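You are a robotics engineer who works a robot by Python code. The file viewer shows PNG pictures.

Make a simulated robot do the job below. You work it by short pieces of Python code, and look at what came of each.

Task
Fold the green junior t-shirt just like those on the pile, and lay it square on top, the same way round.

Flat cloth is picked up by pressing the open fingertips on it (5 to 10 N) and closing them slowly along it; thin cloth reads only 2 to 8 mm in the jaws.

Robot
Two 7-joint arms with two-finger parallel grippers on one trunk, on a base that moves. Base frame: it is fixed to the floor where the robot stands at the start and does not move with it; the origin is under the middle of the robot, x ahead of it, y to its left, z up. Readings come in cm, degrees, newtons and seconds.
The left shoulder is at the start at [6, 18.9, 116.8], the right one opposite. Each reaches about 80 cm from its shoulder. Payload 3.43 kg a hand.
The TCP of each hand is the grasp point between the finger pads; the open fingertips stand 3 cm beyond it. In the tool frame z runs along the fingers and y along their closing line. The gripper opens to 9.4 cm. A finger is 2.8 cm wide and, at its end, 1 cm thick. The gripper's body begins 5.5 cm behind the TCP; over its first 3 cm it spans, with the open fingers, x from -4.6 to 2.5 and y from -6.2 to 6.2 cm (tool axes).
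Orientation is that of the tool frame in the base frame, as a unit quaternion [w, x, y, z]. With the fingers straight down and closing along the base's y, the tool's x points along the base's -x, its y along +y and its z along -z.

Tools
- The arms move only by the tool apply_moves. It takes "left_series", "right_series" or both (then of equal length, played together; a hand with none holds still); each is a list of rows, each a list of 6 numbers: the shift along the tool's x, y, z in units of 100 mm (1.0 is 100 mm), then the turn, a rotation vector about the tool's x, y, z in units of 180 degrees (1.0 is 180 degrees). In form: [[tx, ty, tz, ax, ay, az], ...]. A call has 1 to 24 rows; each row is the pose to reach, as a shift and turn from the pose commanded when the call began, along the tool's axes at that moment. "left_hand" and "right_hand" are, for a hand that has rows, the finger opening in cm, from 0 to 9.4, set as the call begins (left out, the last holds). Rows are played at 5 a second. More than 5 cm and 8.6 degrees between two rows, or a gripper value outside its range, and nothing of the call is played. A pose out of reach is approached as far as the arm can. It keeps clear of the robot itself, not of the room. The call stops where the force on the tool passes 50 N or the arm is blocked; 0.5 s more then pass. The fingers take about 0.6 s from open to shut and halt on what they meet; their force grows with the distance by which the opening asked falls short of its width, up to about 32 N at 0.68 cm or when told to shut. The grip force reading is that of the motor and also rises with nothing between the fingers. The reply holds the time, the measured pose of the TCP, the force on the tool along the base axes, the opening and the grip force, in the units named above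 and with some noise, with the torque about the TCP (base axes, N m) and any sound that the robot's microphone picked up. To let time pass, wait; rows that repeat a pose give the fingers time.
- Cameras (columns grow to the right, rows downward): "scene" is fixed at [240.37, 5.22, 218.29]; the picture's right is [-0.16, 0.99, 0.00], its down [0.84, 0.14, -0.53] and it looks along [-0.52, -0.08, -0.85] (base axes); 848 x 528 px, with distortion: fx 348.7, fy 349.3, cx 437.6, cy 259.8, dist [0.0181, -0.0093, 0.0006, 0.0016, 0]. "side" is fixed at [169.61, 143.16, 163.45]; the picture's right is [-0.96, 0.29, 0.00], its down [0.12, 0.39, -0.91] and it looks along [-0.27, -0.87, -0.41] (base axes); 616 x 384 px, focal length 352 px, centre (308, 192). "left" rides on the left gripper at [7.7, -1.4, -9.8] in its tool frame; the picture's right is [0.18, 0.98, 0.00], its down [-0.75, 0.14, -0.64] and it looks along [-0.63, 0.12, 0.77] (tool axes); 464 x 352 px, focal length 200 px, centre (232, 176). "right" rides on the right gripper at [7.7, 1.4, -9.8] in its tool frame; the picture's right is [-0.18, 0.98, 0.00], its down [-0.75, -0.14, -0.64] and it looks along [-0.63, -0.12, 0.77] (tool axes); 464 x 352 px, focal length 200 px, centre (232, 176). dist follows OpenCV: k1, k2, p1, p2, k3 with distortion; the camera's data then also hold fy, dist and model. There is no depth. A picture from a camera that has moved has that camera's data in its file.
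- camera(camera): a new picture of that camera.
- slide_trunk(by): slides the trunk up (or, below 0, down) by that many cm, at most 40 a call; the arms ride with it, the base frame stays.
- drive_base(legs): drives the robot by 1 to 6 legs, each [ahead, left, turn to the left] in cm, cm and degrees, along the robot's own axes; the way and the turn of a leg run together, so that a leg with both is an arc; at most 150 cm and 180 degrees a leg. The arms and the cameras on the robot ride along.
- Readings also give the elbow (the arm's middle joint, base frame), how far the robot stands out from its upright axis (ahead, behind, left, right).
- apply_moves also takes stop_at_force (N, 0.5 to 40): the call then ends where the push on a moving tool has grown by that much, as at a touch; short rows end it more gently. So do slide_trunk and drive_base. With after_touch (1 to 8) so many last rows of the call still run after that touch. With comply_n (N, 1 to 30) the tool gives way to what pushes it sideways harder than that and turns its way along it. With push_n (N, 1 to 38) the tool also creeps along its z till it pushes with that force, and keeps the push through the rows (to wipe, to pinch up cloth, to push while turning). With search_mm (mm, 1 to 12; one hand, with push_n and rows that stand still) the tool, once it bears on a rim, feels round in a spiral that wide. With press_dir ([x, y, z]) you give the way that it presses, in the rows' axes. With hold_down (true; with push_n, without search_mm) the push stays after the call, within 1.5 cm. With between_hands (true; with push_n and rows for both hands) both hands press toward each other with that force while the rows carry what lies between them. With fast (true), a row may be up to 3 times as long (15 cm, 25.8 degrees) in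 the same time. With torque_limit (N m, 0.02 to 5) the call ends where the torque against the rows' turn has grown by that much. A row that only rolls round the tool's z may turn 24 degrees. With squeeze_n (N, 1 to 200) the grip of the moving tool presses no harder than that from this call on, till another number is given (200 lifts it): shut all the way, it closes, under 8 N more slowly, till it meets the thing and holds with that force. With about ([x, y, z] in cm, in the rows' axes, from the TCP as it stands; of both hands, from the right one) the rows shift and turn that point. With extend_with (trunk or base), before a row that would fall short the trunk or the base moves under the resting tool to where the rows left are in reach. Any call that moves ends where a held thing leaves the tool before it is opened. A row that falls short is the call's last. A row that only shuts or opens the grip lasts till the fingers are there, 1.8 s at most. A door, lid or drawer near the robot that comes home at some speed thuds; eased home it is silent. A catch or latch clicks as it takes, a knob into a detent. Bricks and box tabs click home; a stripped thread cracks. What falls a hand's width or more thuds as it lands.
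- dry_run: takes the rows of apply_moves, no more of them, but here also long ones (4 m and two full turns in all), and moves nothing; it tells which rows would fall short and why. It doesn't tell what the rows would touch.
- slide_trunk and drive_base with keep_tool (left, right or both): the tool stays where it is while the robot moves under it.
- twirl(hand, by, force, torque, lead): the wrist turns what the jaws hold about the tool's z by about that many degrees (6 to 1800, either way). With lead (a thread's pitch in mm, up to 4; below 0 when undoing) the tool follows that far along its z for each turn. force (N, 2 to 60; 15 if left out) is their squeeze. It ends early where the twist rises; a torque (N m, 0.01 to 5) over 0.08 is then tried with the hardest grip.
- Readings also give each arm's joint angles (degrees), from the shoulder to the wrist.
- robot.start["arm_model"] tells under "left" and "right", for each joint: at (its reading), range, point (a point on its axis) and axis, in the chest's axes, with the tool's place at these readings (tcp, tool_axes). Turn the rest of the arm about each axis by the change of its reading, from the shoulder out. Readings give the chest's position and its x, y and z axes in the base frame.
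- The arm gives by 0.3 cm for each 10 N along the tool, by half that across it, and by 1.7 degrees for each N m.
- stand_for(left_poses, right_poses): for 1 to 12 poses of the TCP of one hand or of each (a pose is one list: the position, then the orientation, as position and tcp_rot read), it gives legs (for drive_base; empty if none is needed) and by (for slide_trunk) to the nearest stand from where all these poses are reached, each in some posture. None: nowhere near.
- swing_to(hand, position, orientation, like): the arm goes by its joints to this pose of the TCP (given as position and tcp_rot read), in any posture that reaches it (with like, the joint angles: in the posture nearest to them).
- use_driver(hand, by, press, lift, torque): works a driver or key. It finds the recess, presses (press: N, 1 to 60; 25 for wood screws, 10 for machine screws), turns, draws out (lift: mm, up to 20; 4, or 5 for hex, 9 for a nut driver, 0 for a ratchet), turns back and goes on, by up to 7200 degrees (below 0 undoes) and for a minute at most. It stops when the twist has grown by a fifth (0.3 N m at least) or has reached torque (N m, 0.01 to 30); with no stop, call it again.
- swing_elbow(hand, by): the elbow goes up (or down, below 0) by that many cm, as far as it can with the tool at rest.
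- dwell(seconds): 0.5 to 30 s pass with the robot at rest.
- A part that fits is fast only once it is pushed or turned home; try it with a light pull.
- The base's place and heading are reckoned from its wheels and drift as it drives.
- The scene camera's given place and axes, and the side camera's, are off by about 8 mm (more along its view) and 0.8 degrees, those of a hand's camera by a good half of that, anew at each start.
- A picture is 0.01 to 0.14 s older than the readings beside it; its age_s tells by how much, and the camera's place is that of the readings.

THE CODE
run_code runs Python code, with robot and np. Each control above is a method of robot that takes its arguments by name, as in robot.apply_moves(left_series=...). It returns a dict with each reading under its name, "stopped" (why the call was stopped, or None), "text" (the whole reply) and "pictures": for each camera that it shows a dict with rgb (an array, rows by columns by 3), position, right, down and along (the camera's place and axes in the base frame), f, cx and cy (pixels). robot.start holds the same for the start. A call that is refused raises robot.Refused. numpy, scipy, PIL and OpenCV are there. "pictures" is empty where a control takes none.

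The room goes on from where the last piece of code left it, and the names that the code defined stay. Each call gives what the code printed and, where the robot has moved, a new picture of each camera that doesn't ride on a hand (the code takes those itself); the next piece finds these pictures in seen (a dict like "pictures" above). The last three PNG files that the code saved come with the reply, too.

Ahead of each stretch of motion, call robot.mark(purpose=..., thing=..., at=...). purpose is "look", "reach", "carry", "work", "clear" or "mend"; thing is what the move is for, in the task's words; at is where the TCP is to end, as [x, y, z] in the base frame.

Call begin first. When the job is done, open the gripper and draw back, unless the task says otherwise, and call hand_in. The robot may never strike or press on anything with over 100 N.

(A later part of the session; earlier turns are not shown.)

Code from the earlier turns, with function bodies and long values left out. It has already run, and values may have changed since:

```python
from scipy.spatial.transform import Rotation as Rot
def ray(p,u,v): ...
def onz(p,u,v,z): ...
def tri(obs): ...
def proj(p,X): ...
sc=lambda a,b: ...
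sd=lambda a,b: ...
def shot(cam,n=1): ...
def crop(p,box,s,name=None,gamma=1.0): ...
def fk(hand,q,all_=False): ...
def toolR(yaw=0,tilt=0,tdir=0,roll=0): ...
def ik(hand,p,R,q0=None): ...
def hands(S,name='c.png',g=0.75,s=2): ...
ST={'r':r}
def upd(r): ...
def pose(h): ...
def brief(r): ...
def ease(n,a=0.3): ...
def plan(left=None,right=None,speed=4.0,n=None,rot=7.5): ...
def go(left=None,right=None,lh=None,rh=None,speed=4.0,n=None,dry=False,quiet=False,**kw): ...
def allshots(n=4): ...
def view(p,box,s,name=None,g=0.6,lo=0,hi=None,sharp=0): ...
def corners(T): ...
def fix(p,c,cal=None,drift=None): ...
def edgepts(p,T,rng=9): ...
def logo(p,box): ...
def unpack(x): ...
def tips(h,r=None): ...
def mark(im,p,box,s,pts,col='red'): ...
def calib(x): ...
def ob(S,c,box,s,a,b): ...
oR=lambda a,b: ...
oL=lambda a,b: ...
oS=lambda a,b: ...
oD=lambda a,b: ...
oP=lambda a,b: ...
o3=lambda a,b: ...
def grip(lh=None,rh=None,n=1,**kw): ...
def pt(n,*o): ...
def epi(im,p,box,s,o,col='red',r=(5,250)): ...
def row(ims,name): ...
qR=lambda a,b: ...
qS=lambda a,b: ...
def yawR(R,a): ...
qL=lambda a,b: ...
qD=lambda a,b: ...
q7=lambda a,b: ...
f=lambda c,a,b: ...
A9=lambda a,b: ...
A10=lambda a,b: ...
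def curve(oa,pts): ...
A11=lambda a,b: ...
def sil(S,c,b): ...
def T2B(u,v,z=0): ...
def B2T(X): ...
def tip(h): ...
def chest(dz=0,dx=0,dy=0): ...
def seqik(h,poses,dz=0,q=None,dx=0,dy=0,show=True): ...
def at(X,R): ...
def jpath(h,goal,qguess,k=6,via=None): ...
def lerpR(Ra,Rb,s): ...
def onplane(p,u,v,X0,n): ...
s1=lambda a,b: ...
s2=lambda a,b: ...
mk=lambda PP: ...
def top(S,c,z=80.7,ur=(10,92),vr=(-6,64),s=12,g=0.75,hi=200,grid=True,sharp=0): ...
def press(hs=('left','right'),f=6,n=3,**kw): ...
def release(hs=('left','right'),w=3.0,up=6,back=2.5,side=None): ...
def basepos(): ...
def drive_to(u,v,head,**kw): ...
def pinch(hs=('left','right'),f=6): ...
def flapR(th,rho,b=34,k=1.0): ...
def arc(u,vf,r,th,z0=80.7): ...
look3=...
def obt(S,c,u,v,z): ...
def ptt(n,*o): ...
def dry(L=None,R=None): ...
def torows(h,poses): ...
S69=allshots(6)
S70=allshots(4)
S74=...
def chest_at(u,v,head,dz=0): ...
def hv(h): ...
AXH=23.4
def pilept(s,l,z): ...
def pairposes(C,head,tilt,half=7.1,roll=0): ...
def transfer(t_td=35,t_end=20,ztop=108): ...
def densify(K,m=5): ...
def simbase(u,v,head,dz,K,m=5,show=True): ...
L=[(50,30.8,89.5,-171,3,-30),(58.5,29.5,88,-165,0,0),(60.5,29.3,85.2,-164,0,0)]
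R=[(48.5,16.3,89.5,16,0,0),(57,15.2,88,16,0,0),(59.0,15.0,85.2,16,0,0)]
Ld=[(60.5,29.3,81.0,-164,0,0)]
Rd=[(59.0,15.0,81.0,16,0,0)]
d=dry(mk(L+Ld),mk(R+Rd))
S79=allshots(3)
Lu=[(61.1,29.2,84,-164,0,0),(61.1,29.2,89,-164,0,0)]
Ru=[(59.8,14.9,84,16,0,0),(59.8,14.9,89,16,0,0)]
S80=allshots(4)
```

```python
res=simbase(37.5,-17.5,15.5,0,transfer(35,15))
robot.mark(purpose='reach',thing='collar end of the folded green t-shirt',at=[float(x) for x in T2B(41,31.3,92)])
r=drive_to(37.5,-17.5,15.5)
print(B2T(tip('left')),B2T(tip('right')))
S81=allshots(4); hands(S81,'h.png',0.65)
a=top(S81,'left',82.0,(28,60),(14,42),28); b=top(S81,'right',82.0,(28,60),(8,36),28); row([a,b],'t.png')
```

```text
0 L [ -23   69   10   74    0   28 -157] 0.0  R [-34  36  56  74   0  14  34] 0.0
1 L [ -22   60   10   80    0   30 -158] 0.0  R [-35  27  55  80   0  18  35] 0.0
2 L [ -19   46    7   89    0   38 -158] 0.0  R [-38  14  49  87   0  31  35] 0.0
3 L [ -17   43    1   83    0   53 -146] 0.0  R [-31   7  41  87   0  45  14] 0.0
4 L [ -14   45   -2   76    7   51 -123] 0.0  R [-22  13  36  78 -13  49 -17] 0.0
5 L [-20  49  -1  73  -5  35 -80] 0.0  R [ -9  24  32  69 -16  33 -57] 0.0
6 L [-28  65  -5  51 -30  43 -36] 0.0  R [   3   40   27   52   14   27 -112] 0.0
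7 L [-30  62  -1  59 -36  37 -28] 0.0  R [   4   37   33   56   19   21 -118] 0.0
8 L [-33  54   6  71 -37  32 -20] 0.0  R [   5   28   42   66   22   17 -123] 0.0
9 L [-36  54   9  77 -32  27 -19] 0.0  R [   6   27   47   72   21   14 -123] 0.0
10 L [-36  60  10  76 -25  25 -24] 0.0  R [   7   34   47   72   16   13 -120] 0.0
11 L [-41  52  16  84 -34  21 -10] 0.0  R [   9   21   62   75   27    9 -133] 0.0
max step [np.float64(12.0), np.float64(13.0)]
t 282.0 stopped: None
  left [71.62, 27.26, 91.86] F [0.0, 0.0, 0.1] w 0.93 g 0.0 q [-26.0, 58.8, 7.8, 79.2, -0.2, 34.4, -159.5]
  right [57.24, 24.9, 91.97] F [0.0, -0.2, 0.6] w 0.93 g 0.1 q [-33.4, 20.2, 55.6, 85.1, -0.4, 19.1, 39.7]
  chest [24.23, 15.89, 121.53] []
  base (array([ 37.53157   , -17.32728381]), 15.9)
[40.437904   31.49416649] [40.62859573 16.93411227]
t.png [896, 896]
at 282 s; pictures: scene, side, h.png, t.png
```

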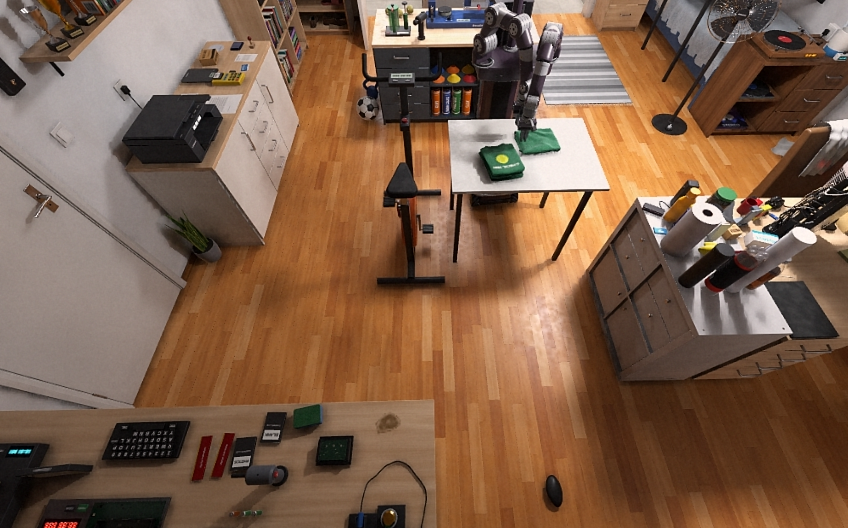

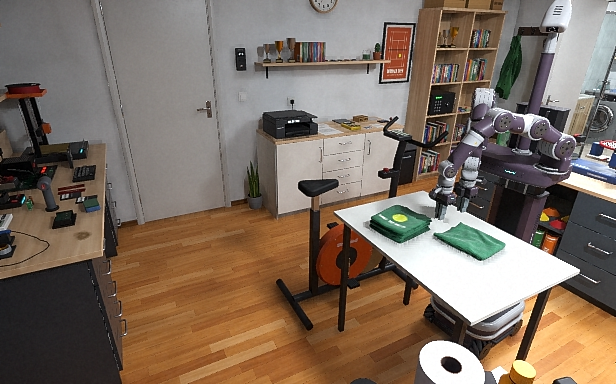

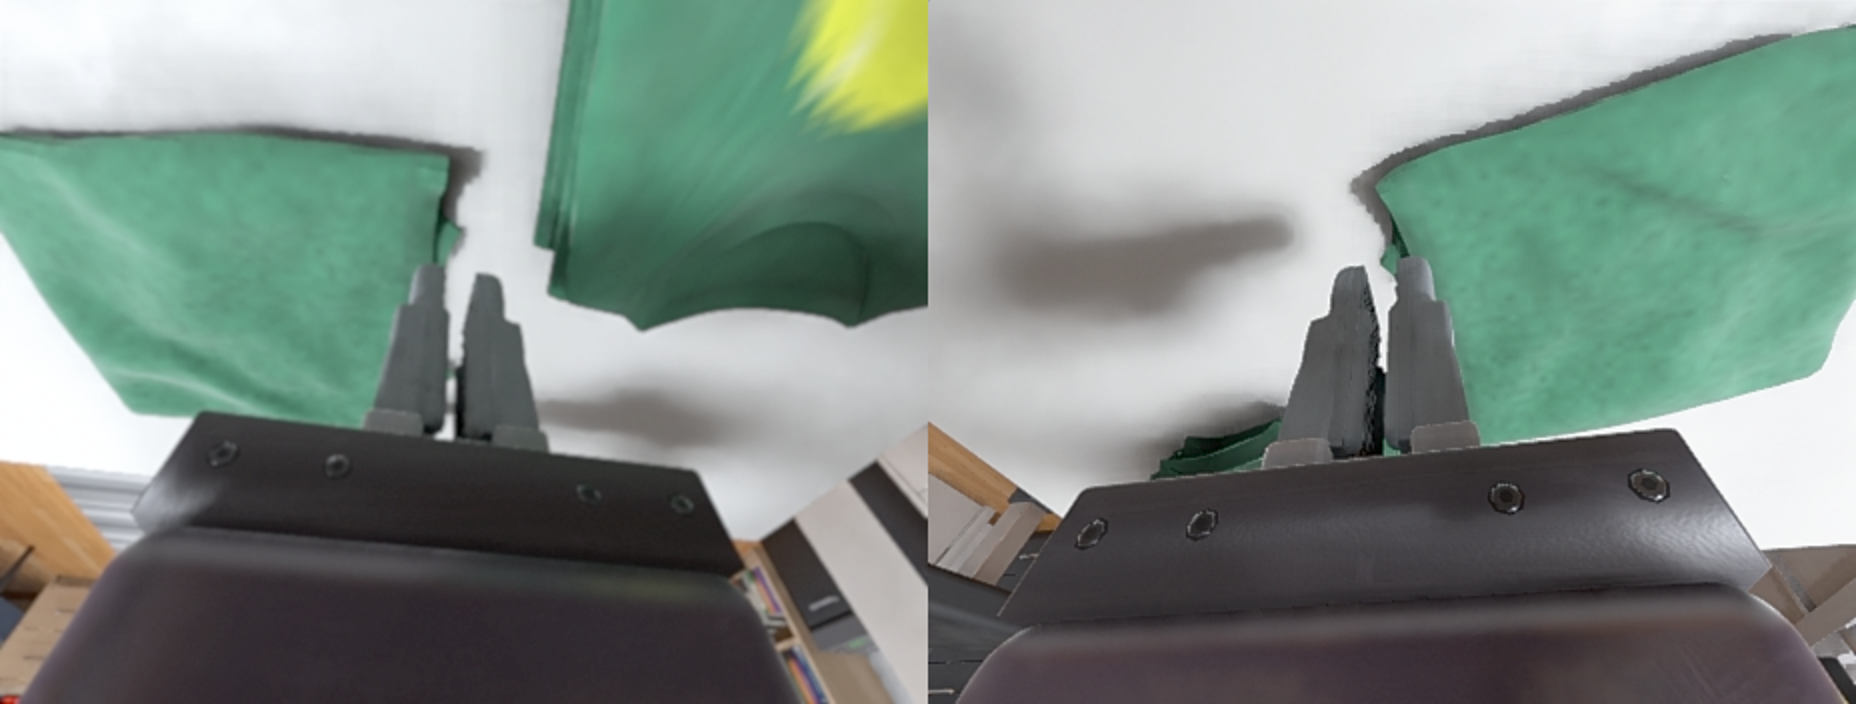

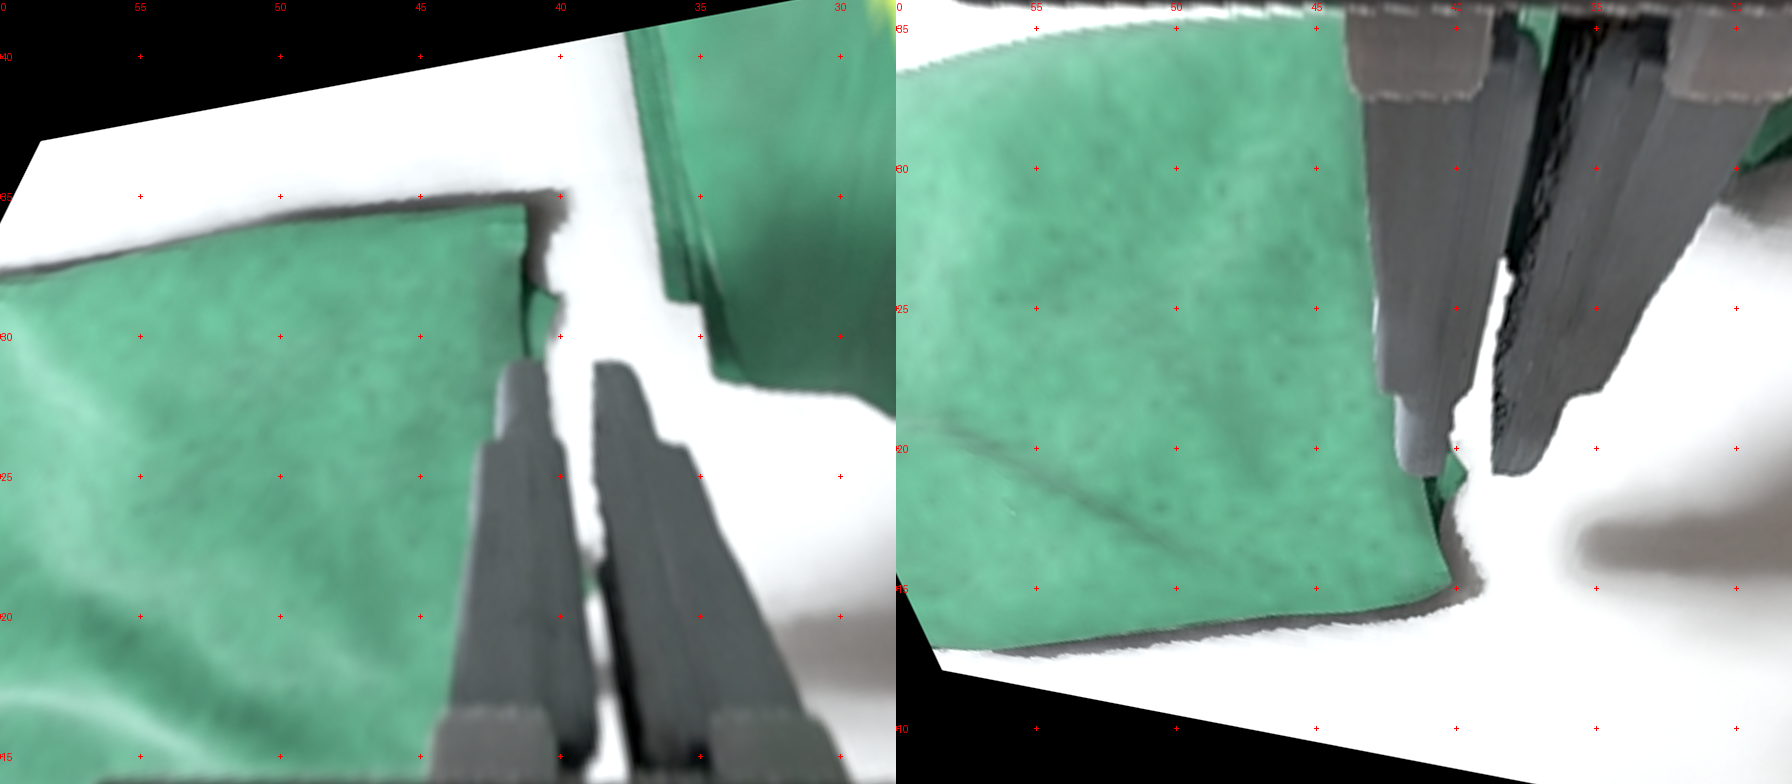

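```python
print(ST['r']['left_wrist_torque'],ST['r']['right_wrist_torque'])
Ls=[(44.6,31.4,84.5,-164,6,106),(44.6,31.4,81.2,-164,6,106),(44.6,31.4,81.2,-164,12,106),(44.6,31.4,85,-164,8,106)]
Rs=[(44.1,17.0,84.5,16,6,106),(44.1,17.0,81.2,16,6,106),(44.1,17.0,81.2,16,12,106),(44.1,17.0,85,16,8,106)]
seqik('left',mk(Ls)); seqik('right',mk(Rs)); dry(mk(Ls),mk(Rs))
# where the flaps' shoulder edges lie (pictures from before the hem covered them)
for n,a,b in [('far shoulder corner',('left',42.8,32.6,80.9),('side',42.5,32.5,80.7))]:
    pass
a=top(S74,'left',82.2,(36,54),(22,38),44); b=top(S74,'right',82.2,(36,54),(10,26),44); row([a,b],'t.png')
a=top(S70,'right',82.0,(32,58),(14,38),34); b=top(S69,'left',82.0,(32,58),(14,38),34); row([a,b],'t2.png')
```

```text
[-0.02, 0.02, -0.02] [0.0, -0.01, 0.0]
left [70.9 31.  87.5] err 0.0 [ -24.   64.    9.   76.  -10.   33. -147.]
left [70.9 31.  84.2] err 0.0 [ -24.   70.   10.   72.  -10.   31. -147.]
left [70.9 30.8 84.1] err 0.0 [ -26.   72.    8.   69.  -18.   37. -139.]
left [70.9 30.9 88. ] err 0.0 [ -25.   64.    9.   76.  -13.   35. -144.]
right [56.8 28.  87.5] err 0.0 [-34.  26.  64.  71.  18.  16.  17.]
right [56.8 28.  84.2] err 0.0 [-34.  32.  65.  66.  20.  14.  15.]
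right [56.9 27.7 84.1] err 0.0 [-31.  25.  81.  55.  37.  17.  -4.]
right [56.8 27.9 88. ] err 0.0 [-33.  20.  73.  65.  21.  18.  13.]
every row is in reach
t.png [792, 792]
t2.png [884, 884]
at 282 s; pictures: scene, side, t.png, t2.png
```

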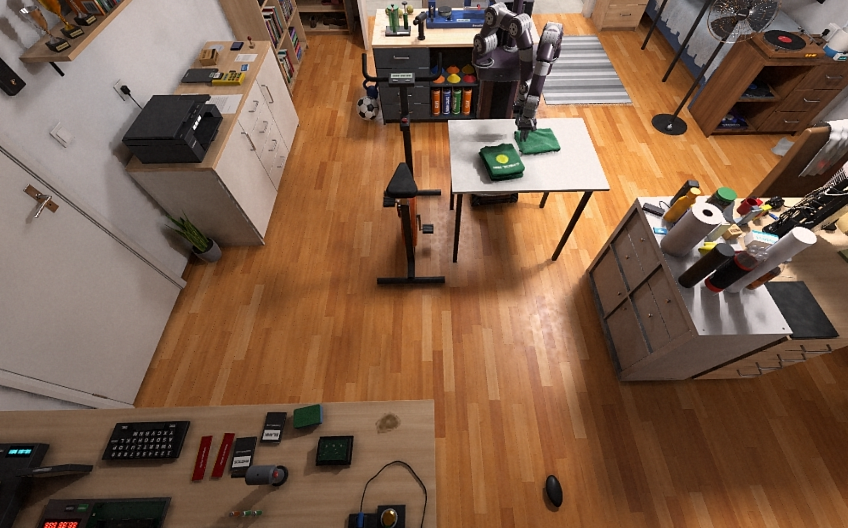

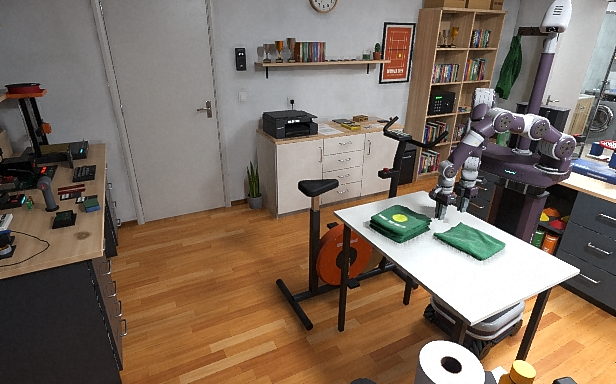

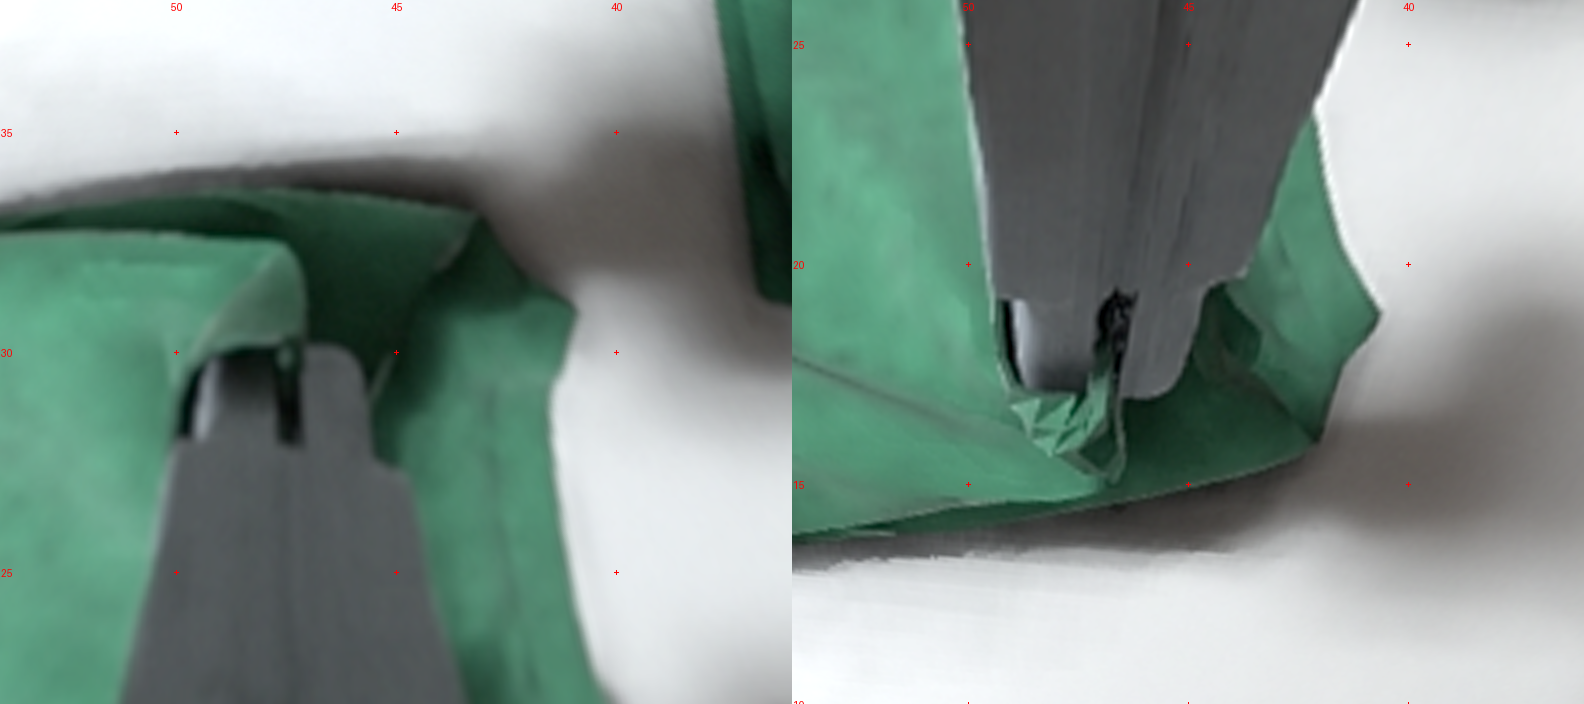

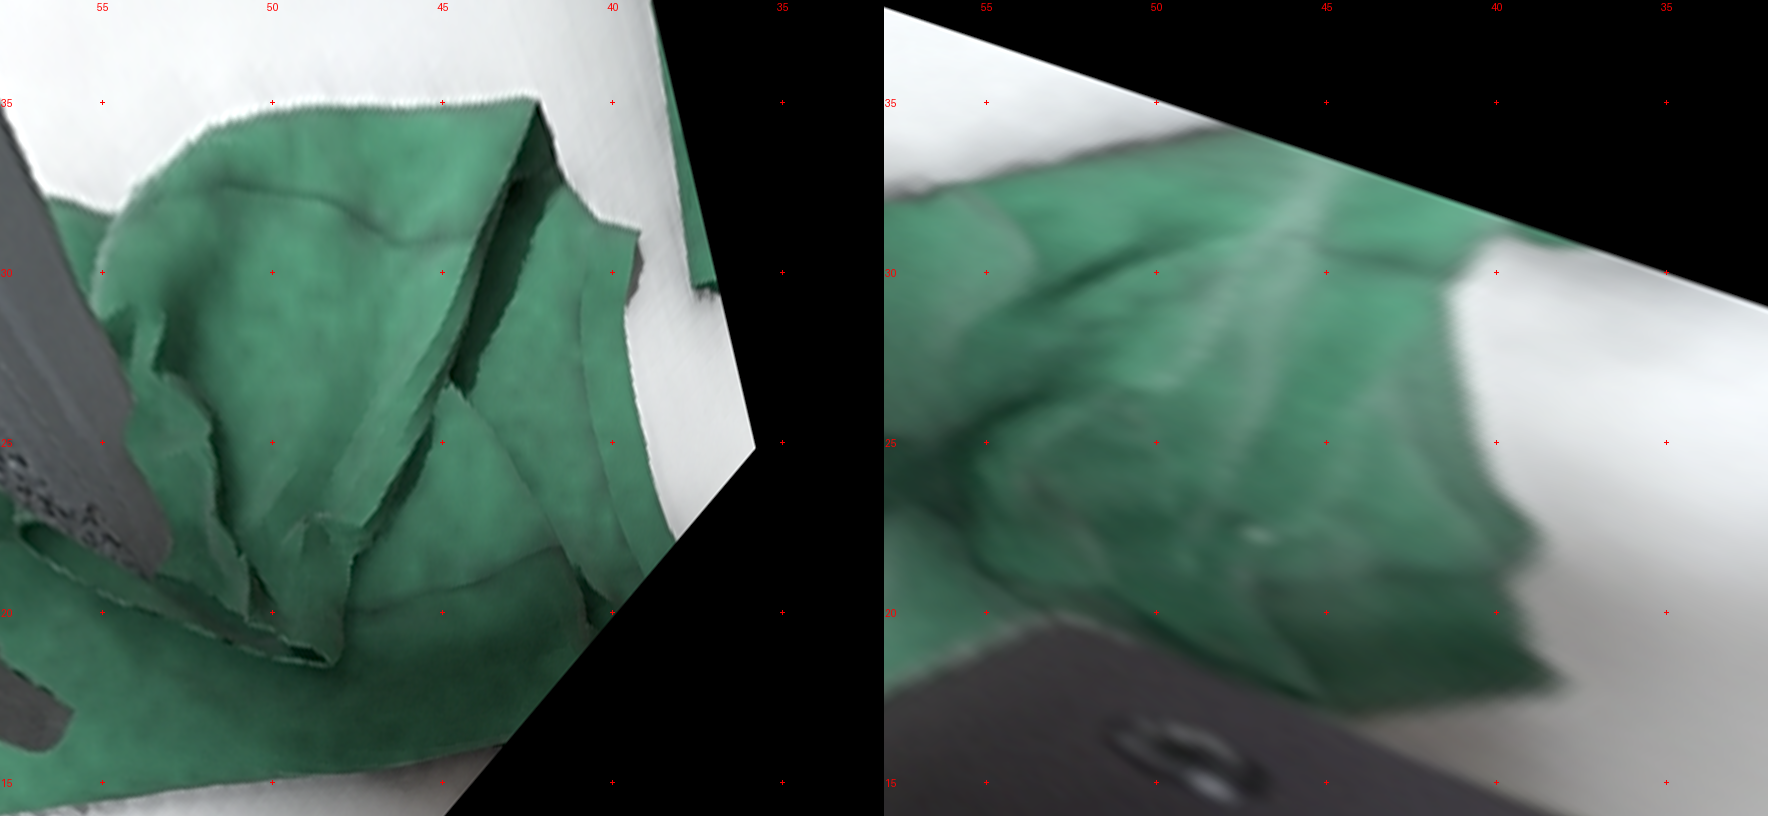

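```python
L=[(44.2,31.3,86.5,-164,4,106),(45.0,31.2,84.0,-164,5,106),(45.0,31.2,81.7,-164,5,106)]
R=[(43.8,17.1,86.5,16,4,106),(44.45,17.1,84.0,16,5,106),(44.45,17.1,81.7,16,5,106)]
def tq(r,hs=('left','right'),head=106,base=None):
    for h in hs:
        F=np.array(r[h+'_ft_force'])-(0 if base is None else np.array(base[h+'_ft_force'])); T=np.array(r[h+'_wrist_torque'])-(0 if base is None else np.array(base[h+'_wrist_torque']))
        Tt=T-np.cross((tip(h)-pose(h)[0])/100,F)
        print(h,'F',F.round(1),'T at tips',Tt.round(3),'centre of load along the strip (cm)',round(100*(Tt@hv(head-90))/max(F[2],0.5),2),'across',round(100*(Tt@hv(head))/max(F[2],0.5),2))
d=go(mk(L),mk(R),dry=True,speed=2)
if 'every row' in d['text']:
    r0=ST['r']
    robot.mark(purpose='reach',thing='collar end of the folded green t-shirt',at=[float(x) for x in T2B(45,31.2,84.2)])
    r=go(mk(L),mk(R),lh=4.4,rh=4.4,speed=2)
    r=press(f=7,n=7); tq(r,base=r0)
    S82=allshots(4); hands(S82,'h.png',0.65)
    a=top(S82,'left',81.3,(34,56),(22,40),40); b=top(S82,'right',81.3,(34,56),(8,26),40); row([a,b],'t.png')
```

```text
6 rows: every row is in reach
t 283.7 stopped: None
  left [70.52, 31.59, 84.7] F [0.0, -0.1, 0.9] w 4.44 g 0.0 q [-23.0, 67.5, 10.4, 74.4, -9.1, 29.8, -148.6]
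  right [56.78, 28.58, 84.75] F [-0.1, 0.2, 0.8] w 4.44 g 0.0 q [-35.3, 34.4, 58.6, 71.3, 17.2, 13.4, 18.3]
  chest [24.17, 16.08, 121.54] ["left joints allow a turn about the tool's z of: [20.0, -320.0]", "right joints allow a turn about the tool's z of: [40.0, -200.0]"]
t 285.6 stopped: None
  left [70.48, 31.63, 84.14] F [-0.1, 0.4, 5.6] w 4.44 g 0.2 q [-23.0, 68.4, 10.5, 73.7, -9.1, 29.4, -148.7]
  right [56.74, 28.63, 84.14] F [0.4, -0.7, 5.6] w 4.41 g 0.0 q [-35.4, 35.8, 58.5, 70.4, 17.2, 13.0, 18.5]
  chest [24.11, 16.06, 121.56] ["left joints allow a turn about the tool's z of: [20.0, -320.0]", "right joints allow a turn about the tool's z of: [40.0, -200.0]"]
  tips [('left', array([45.2, 31.1]), np.float64(81.15)), ('right', array([44.6, 17.1]), np.float64(81.15))]
left F [-0.1  0.4  5.5] T at tips [-0.025 -0.027  0.   ] centre of load along the strip (cm) -0.57 across -0.34
right F [ 0.4 -0.5  5. ] T at tips [-0.107 -0.071  0.011] centre of load along the strip (cm) -2.46 across -0.78
t.png [880, 880]
at 286 s; pictures: scene, side, h.png, t.png
```

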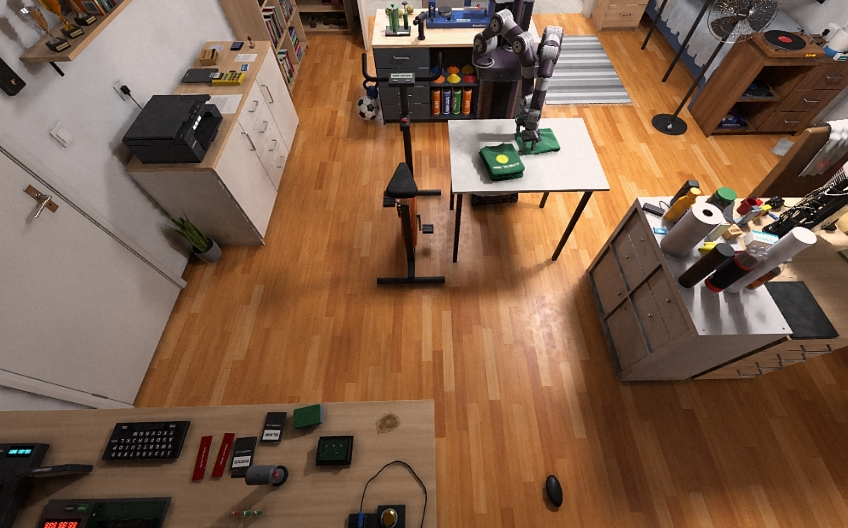

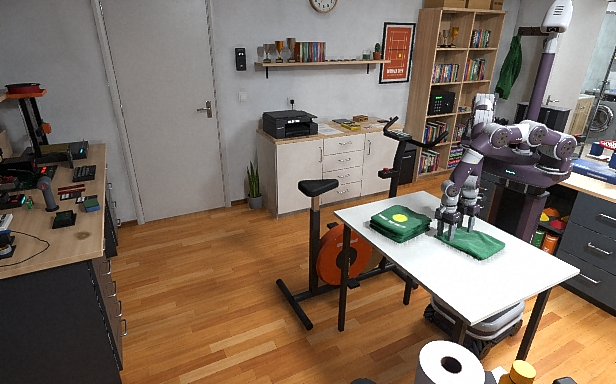

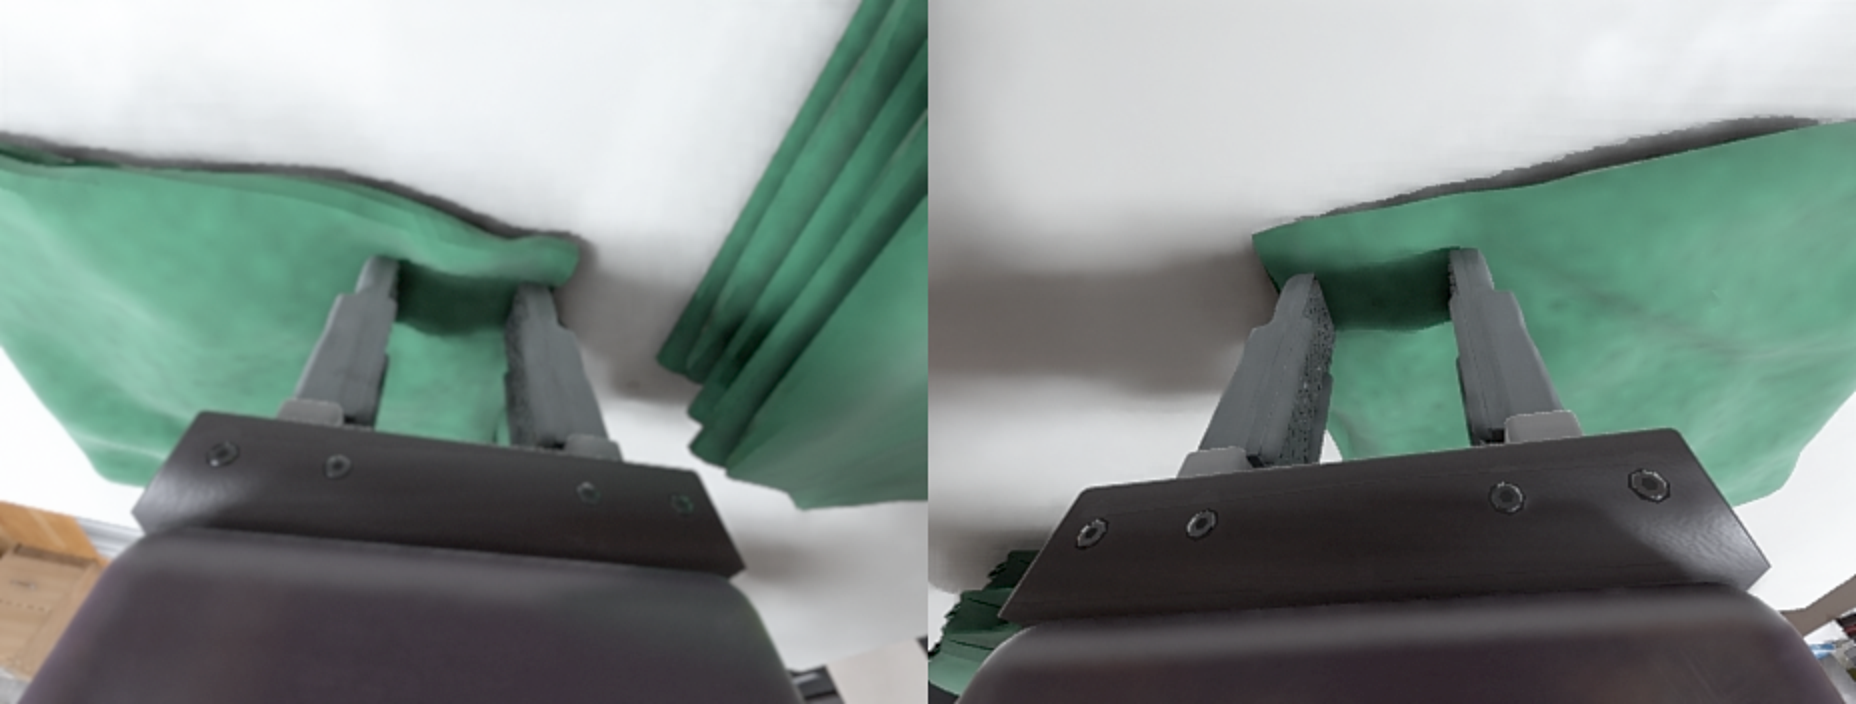

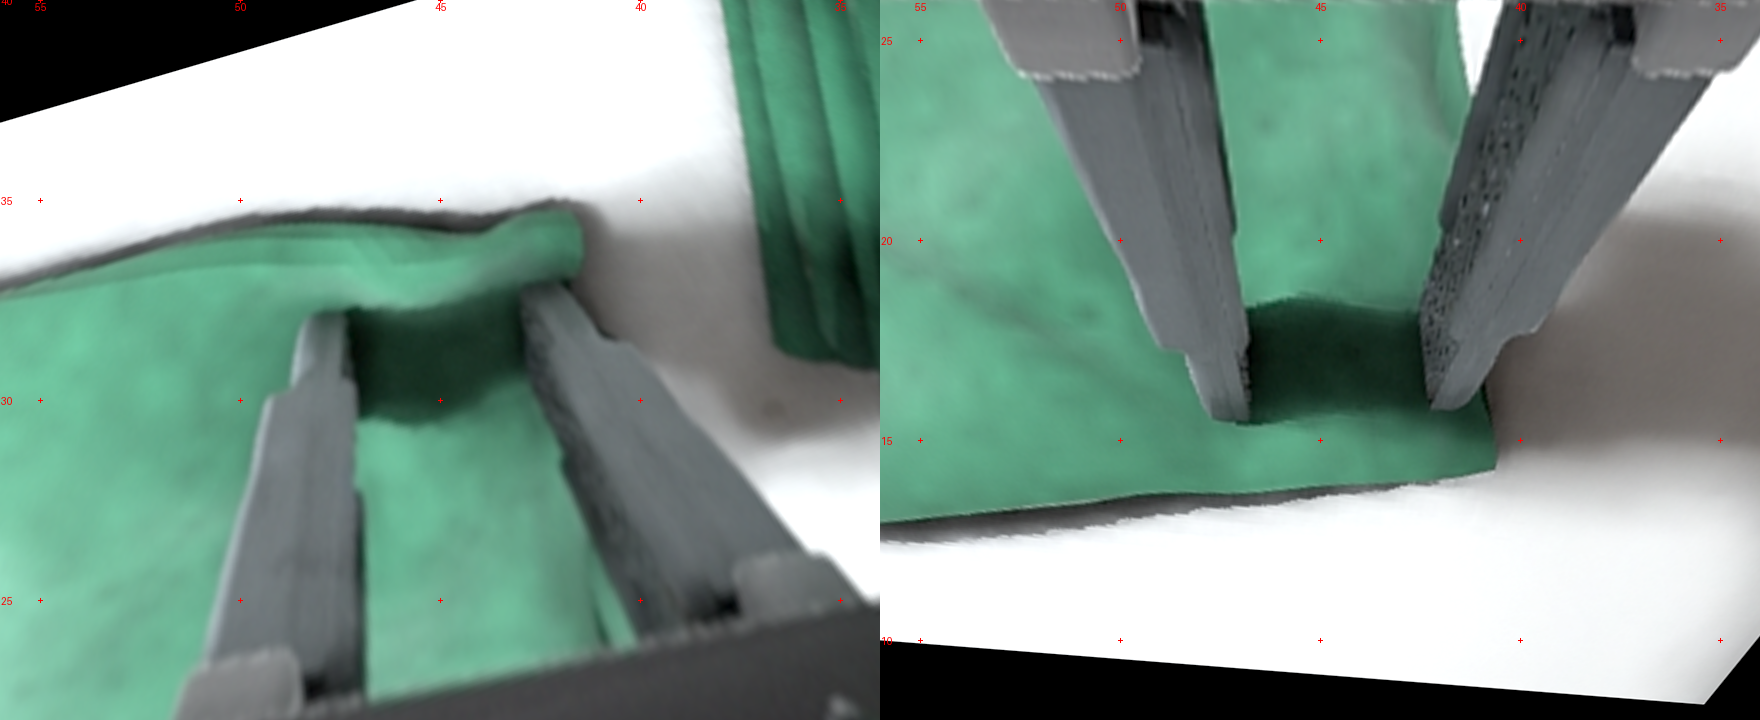

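```python
def leanrows(h,degs,head=106):
    p,R=pose(h); t=tip(h); ax=np.cross([0,0,-1.],hv(head)); out=[]
    for a in degs:
        R2=Rot.from_rotvec(ax*np.radians(a)).as_matrix()@R; p2=t-3*R2[:,2]
        out.append([float(x) for x in np.r_[R.T@(p2-p)/10,Rot.from_matrix(R.T@R2).as_rotvec()/np.pi]])
    return out
robot.mark(purpose='reach',thing='collar end of the folded green t-shirt',at=[float(x) for x in T2B(45,31.2,84.1)])
r=upd(robot.apply_moves(left_series=[[0]*6]*4,right_series=leanrows('right',[-0.8,-1.5,-1.5,-1.5]),push_n=8)); brief(r); tq(r,base=r0)
print([tip(h)[2] for h in ('left','right')])
```

```text
t 286.6 stopped: None
  left [70.48, 31.63, 84.11] F [-0.4, 0.6, 7.0] w 4.44 g 0.0 q [-22.9, 68.5, 10.4, 73.6, -9.0, 29.4, -148.8]
  right [56.72, 28.71, 84.08] F [0.3, -0.6, 7.5] w 4.41 g 0.1 q [-36.1, 37.6, 55.6, 71.7, 11.3, 13.4, 25.0]
  chest [24.07, 16.06, 121.56] ["left joints allow a turn about the tool's z of: [20.0, -320.0]", "right joints allow a turn about the tool's z of: [0.0, -200.0]"]
left F [-0.4  0.6  6.9] T at tips [-0.054 -0.066 -0.001] centre of load along the strip (cm) -1.02 across -0.71
right F [ 0.3 -0.4  6.9] T at tips [-0.08  -0.014  0.   ] centre of load along the strip (cm) -1.17 across 0.12
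[np.float64(81.1202447285087), np.float64(81.085141994858)]
at 287 s; pictures: scene, side
```

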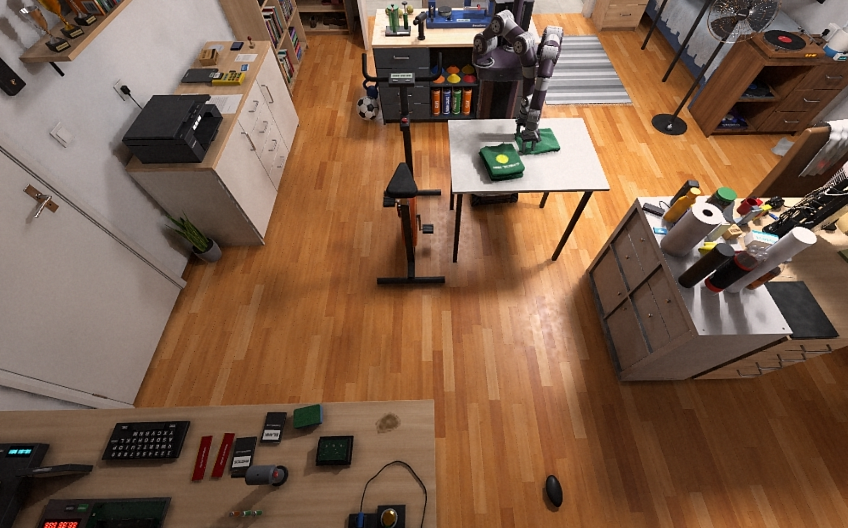

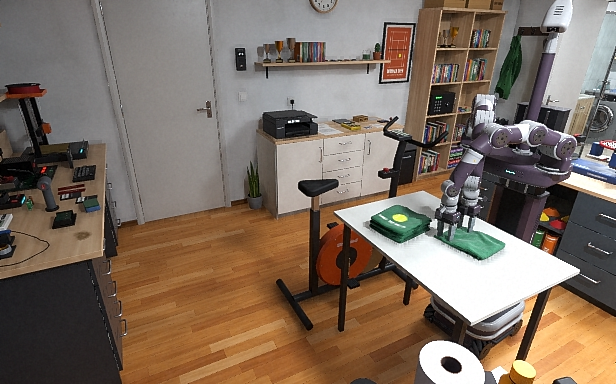

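```python
r=upd(robot.apply_moves(left_series=leanrows('left',[0.3,1,1.7,2,2,2]),right_series=leanrows('right',[0.3,1,1.7,2,2,2]),push_n=8,left_hand=0,right_hand=0,squeeze_n=25)); brief(r); tq(r,base=r0)
print([(B2T(tip(h)).round(1),tip(h)[2].round(2)) for h in ('left','right')])
S83=allshots(4); look3(S83,(25,75),(2,44))
a=view(S83['left'],(160,80,300,200),6.5,None,g=0.65); b=view(S83['right'],(160,80,300,200),6.5,None,g=0.65); row([a,b],'z.png')
```

```text
t 288.4 stopped: None
  left [70.57, 31.5, 84.11] F [-0.2, -0.2, 7.1] w 0.57 g 22.2 q [-23.9, 69.1, 10.2, 72.6, -12.4, 31.0, -145.2]
  right [56.76, 28.61, 84.05] F [0.0, -0.7, 8.3] w 0.36 g 26.2 q [-35.1, 35.2, 59.9, 69.6, 19.9, 12.5, 15.4]
  chest [24.05, 16.03, 121.55] ["left joints allow a turn about the tool's z of: [20.0, -320.0]", "right joints allow a turn about the tool's z of: [10.0, -190.0]"]
left F [-0.2 -0.2  7. ] T at tips [-0.058 -0.091 -0.021] centre of load along the strip (cm) -1.15 across -1.03
right F [ 0.  -0.5  7.7] T at tips [-0.037 -0.034  0.02 ] centre of load along the strip (cm) -0.58 across -0.3
[(array([45.1, 31.2]), np.float64(81.13)), (array([44.7, 17.1]), np.float64(81.06))]
b.png [1045, 780]
t2.png [650, 650]
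z.png [910, 910]
at 288 s; pictures: scene, side, b.png, t2.png, z.png
```

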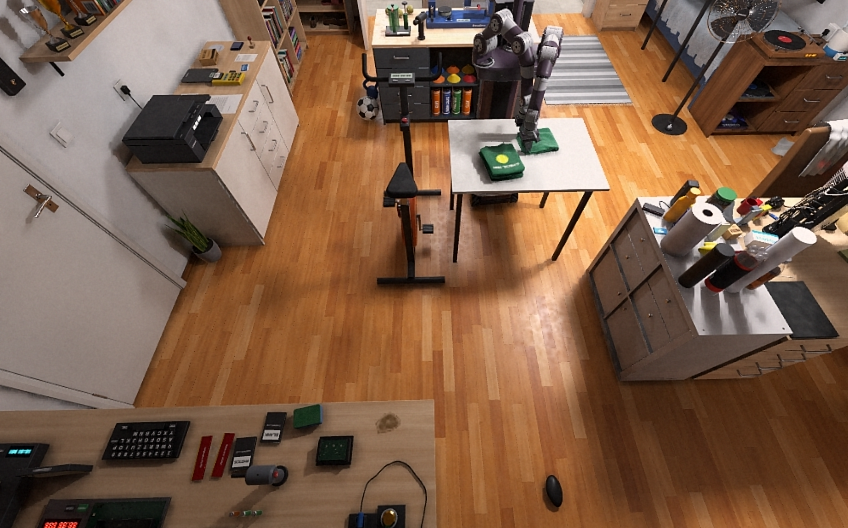

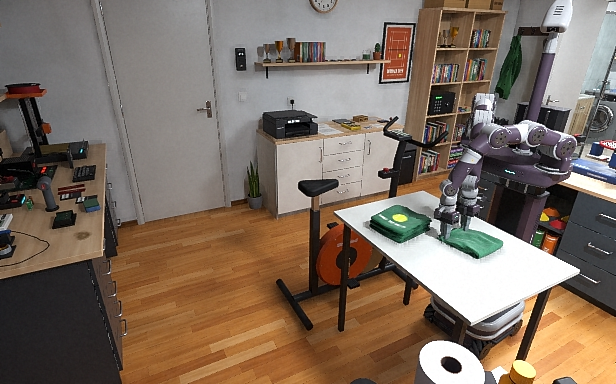

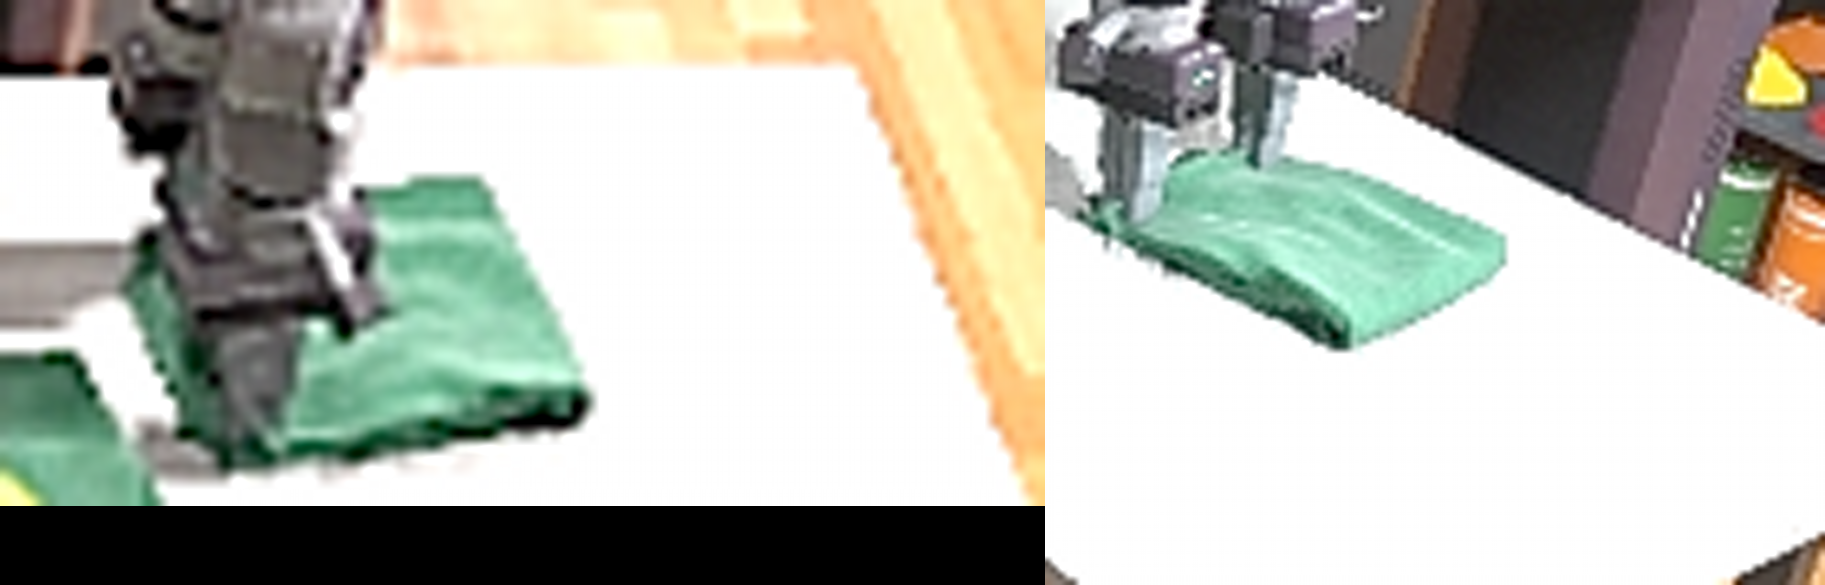

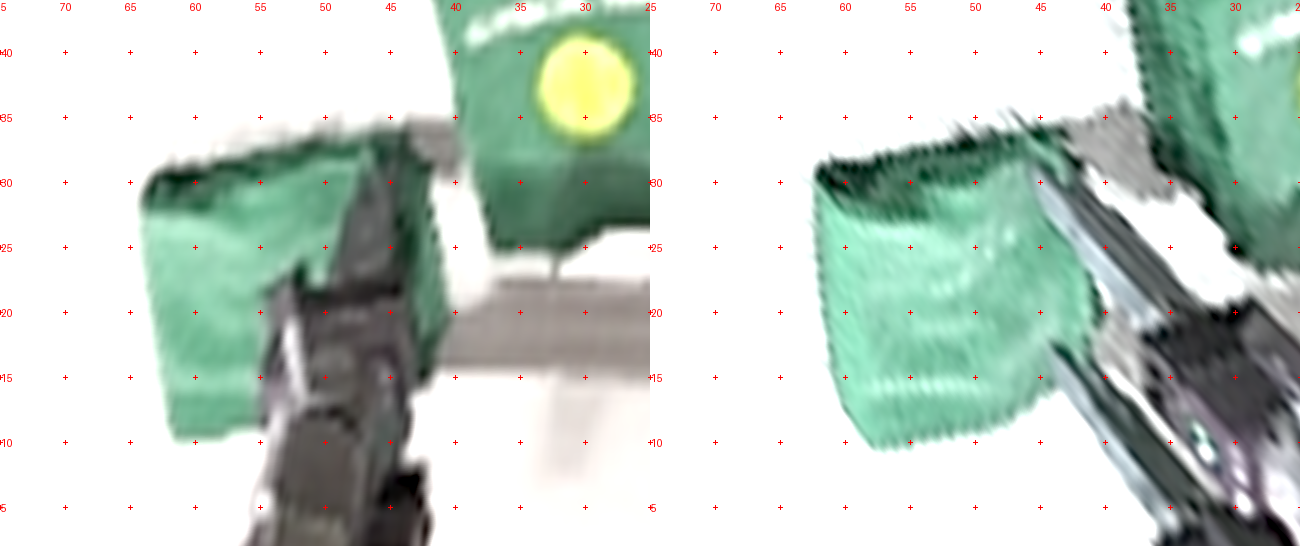

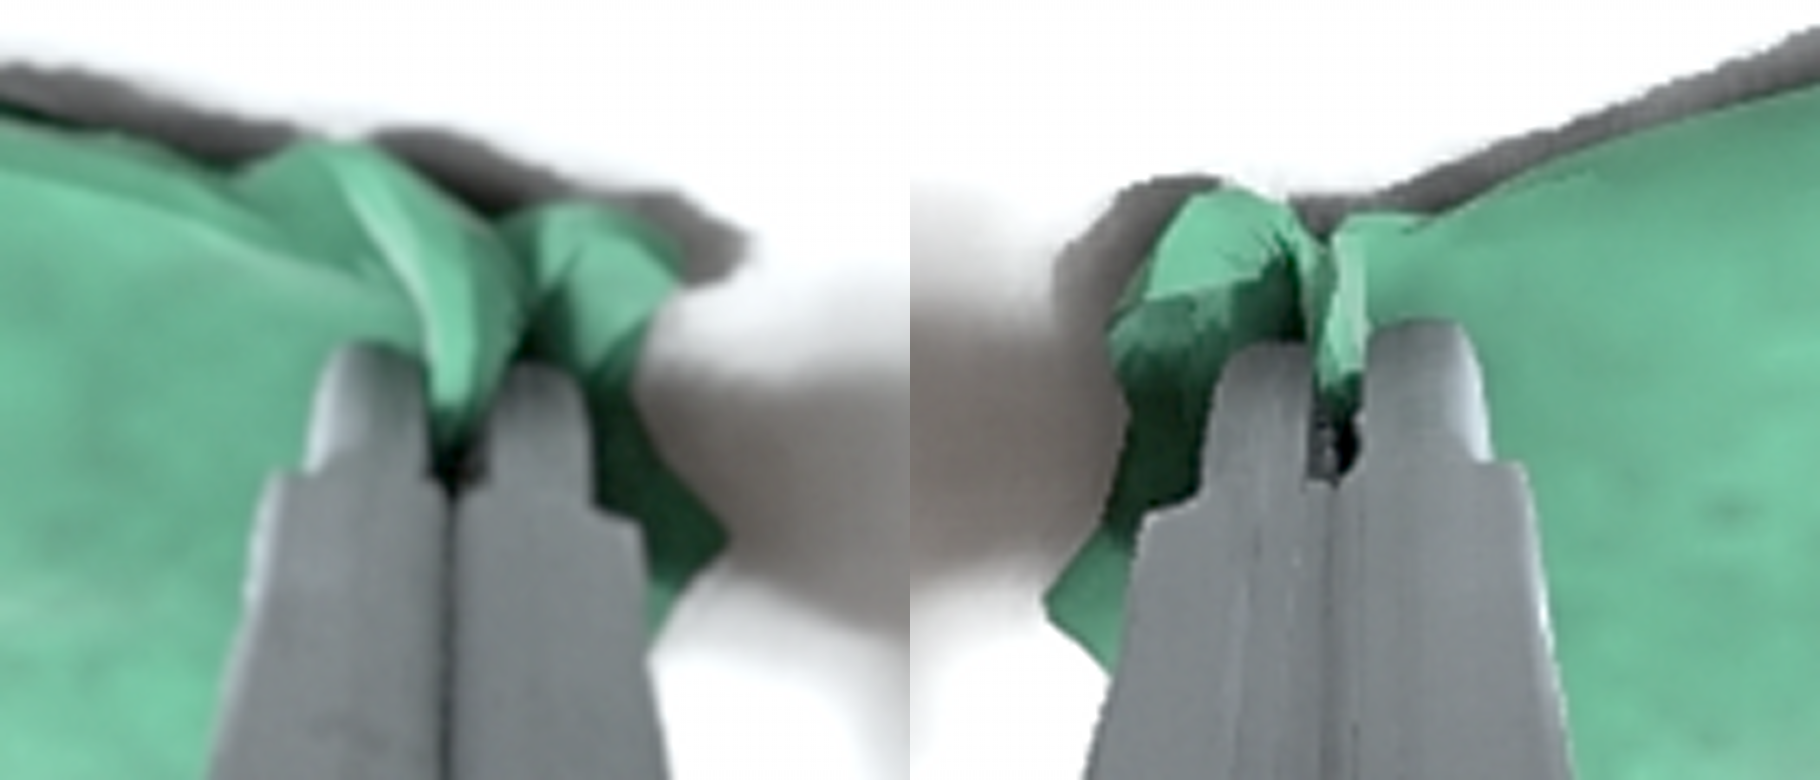

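```python
L=[(45.2,31.2,84.0,-164,6,106)]; R=[(44.8,17.1,84.0,16,5,106)]
d=go(mk(L),mk(R),dry=True,speed=1.2)
if 'every row' in d['text']:
    robot.mark(purpose='carry',thing='folded green t-shirt',at=[float(x) for x in T2B(45.2,31.2,87)])
    r=go(mk(L),mk(R),speed=1.2)
    S84=allshots(4); look3(S84,(25,75),(2,44))
    a=view(S84['left'],(150,70,310,210),5.7,None,g=0.65); b=view(S84['right'],(150,70,310,210),5.7,None,g=0.65); row([a,b],'z.png')
```

```text
3 rows: every row is in reach
t 289.7 stopped: None
  left [70.5, 31.72, 86.66] F [-0.4, -0.1, 0.2] w 0.48 g 30.0 q [-23.4, 64.6, 10.4, 76.1, -10.5, 31.9, -147.0]
  right [56.75, 28.8, 86.75] F [0.3, 0.0, 0.4] w 0.36 g 26.8 q [-35.4, 31.1, 57.4, 74.5, 16.4, 14.8, 19.3]
  chest [24.2, 16.09, 121.53] ["left joints allow a turn about the tool's z of: [20.0, -320.0]", "right joints allow a turn about the tool's z of: [50.0, -200.0]"]
b.png [1045, 780]
t2.png [650, 650]
z.png [912, 912]
at 290 s; pictures: scene, side, b.png, t2.png, z.png
```

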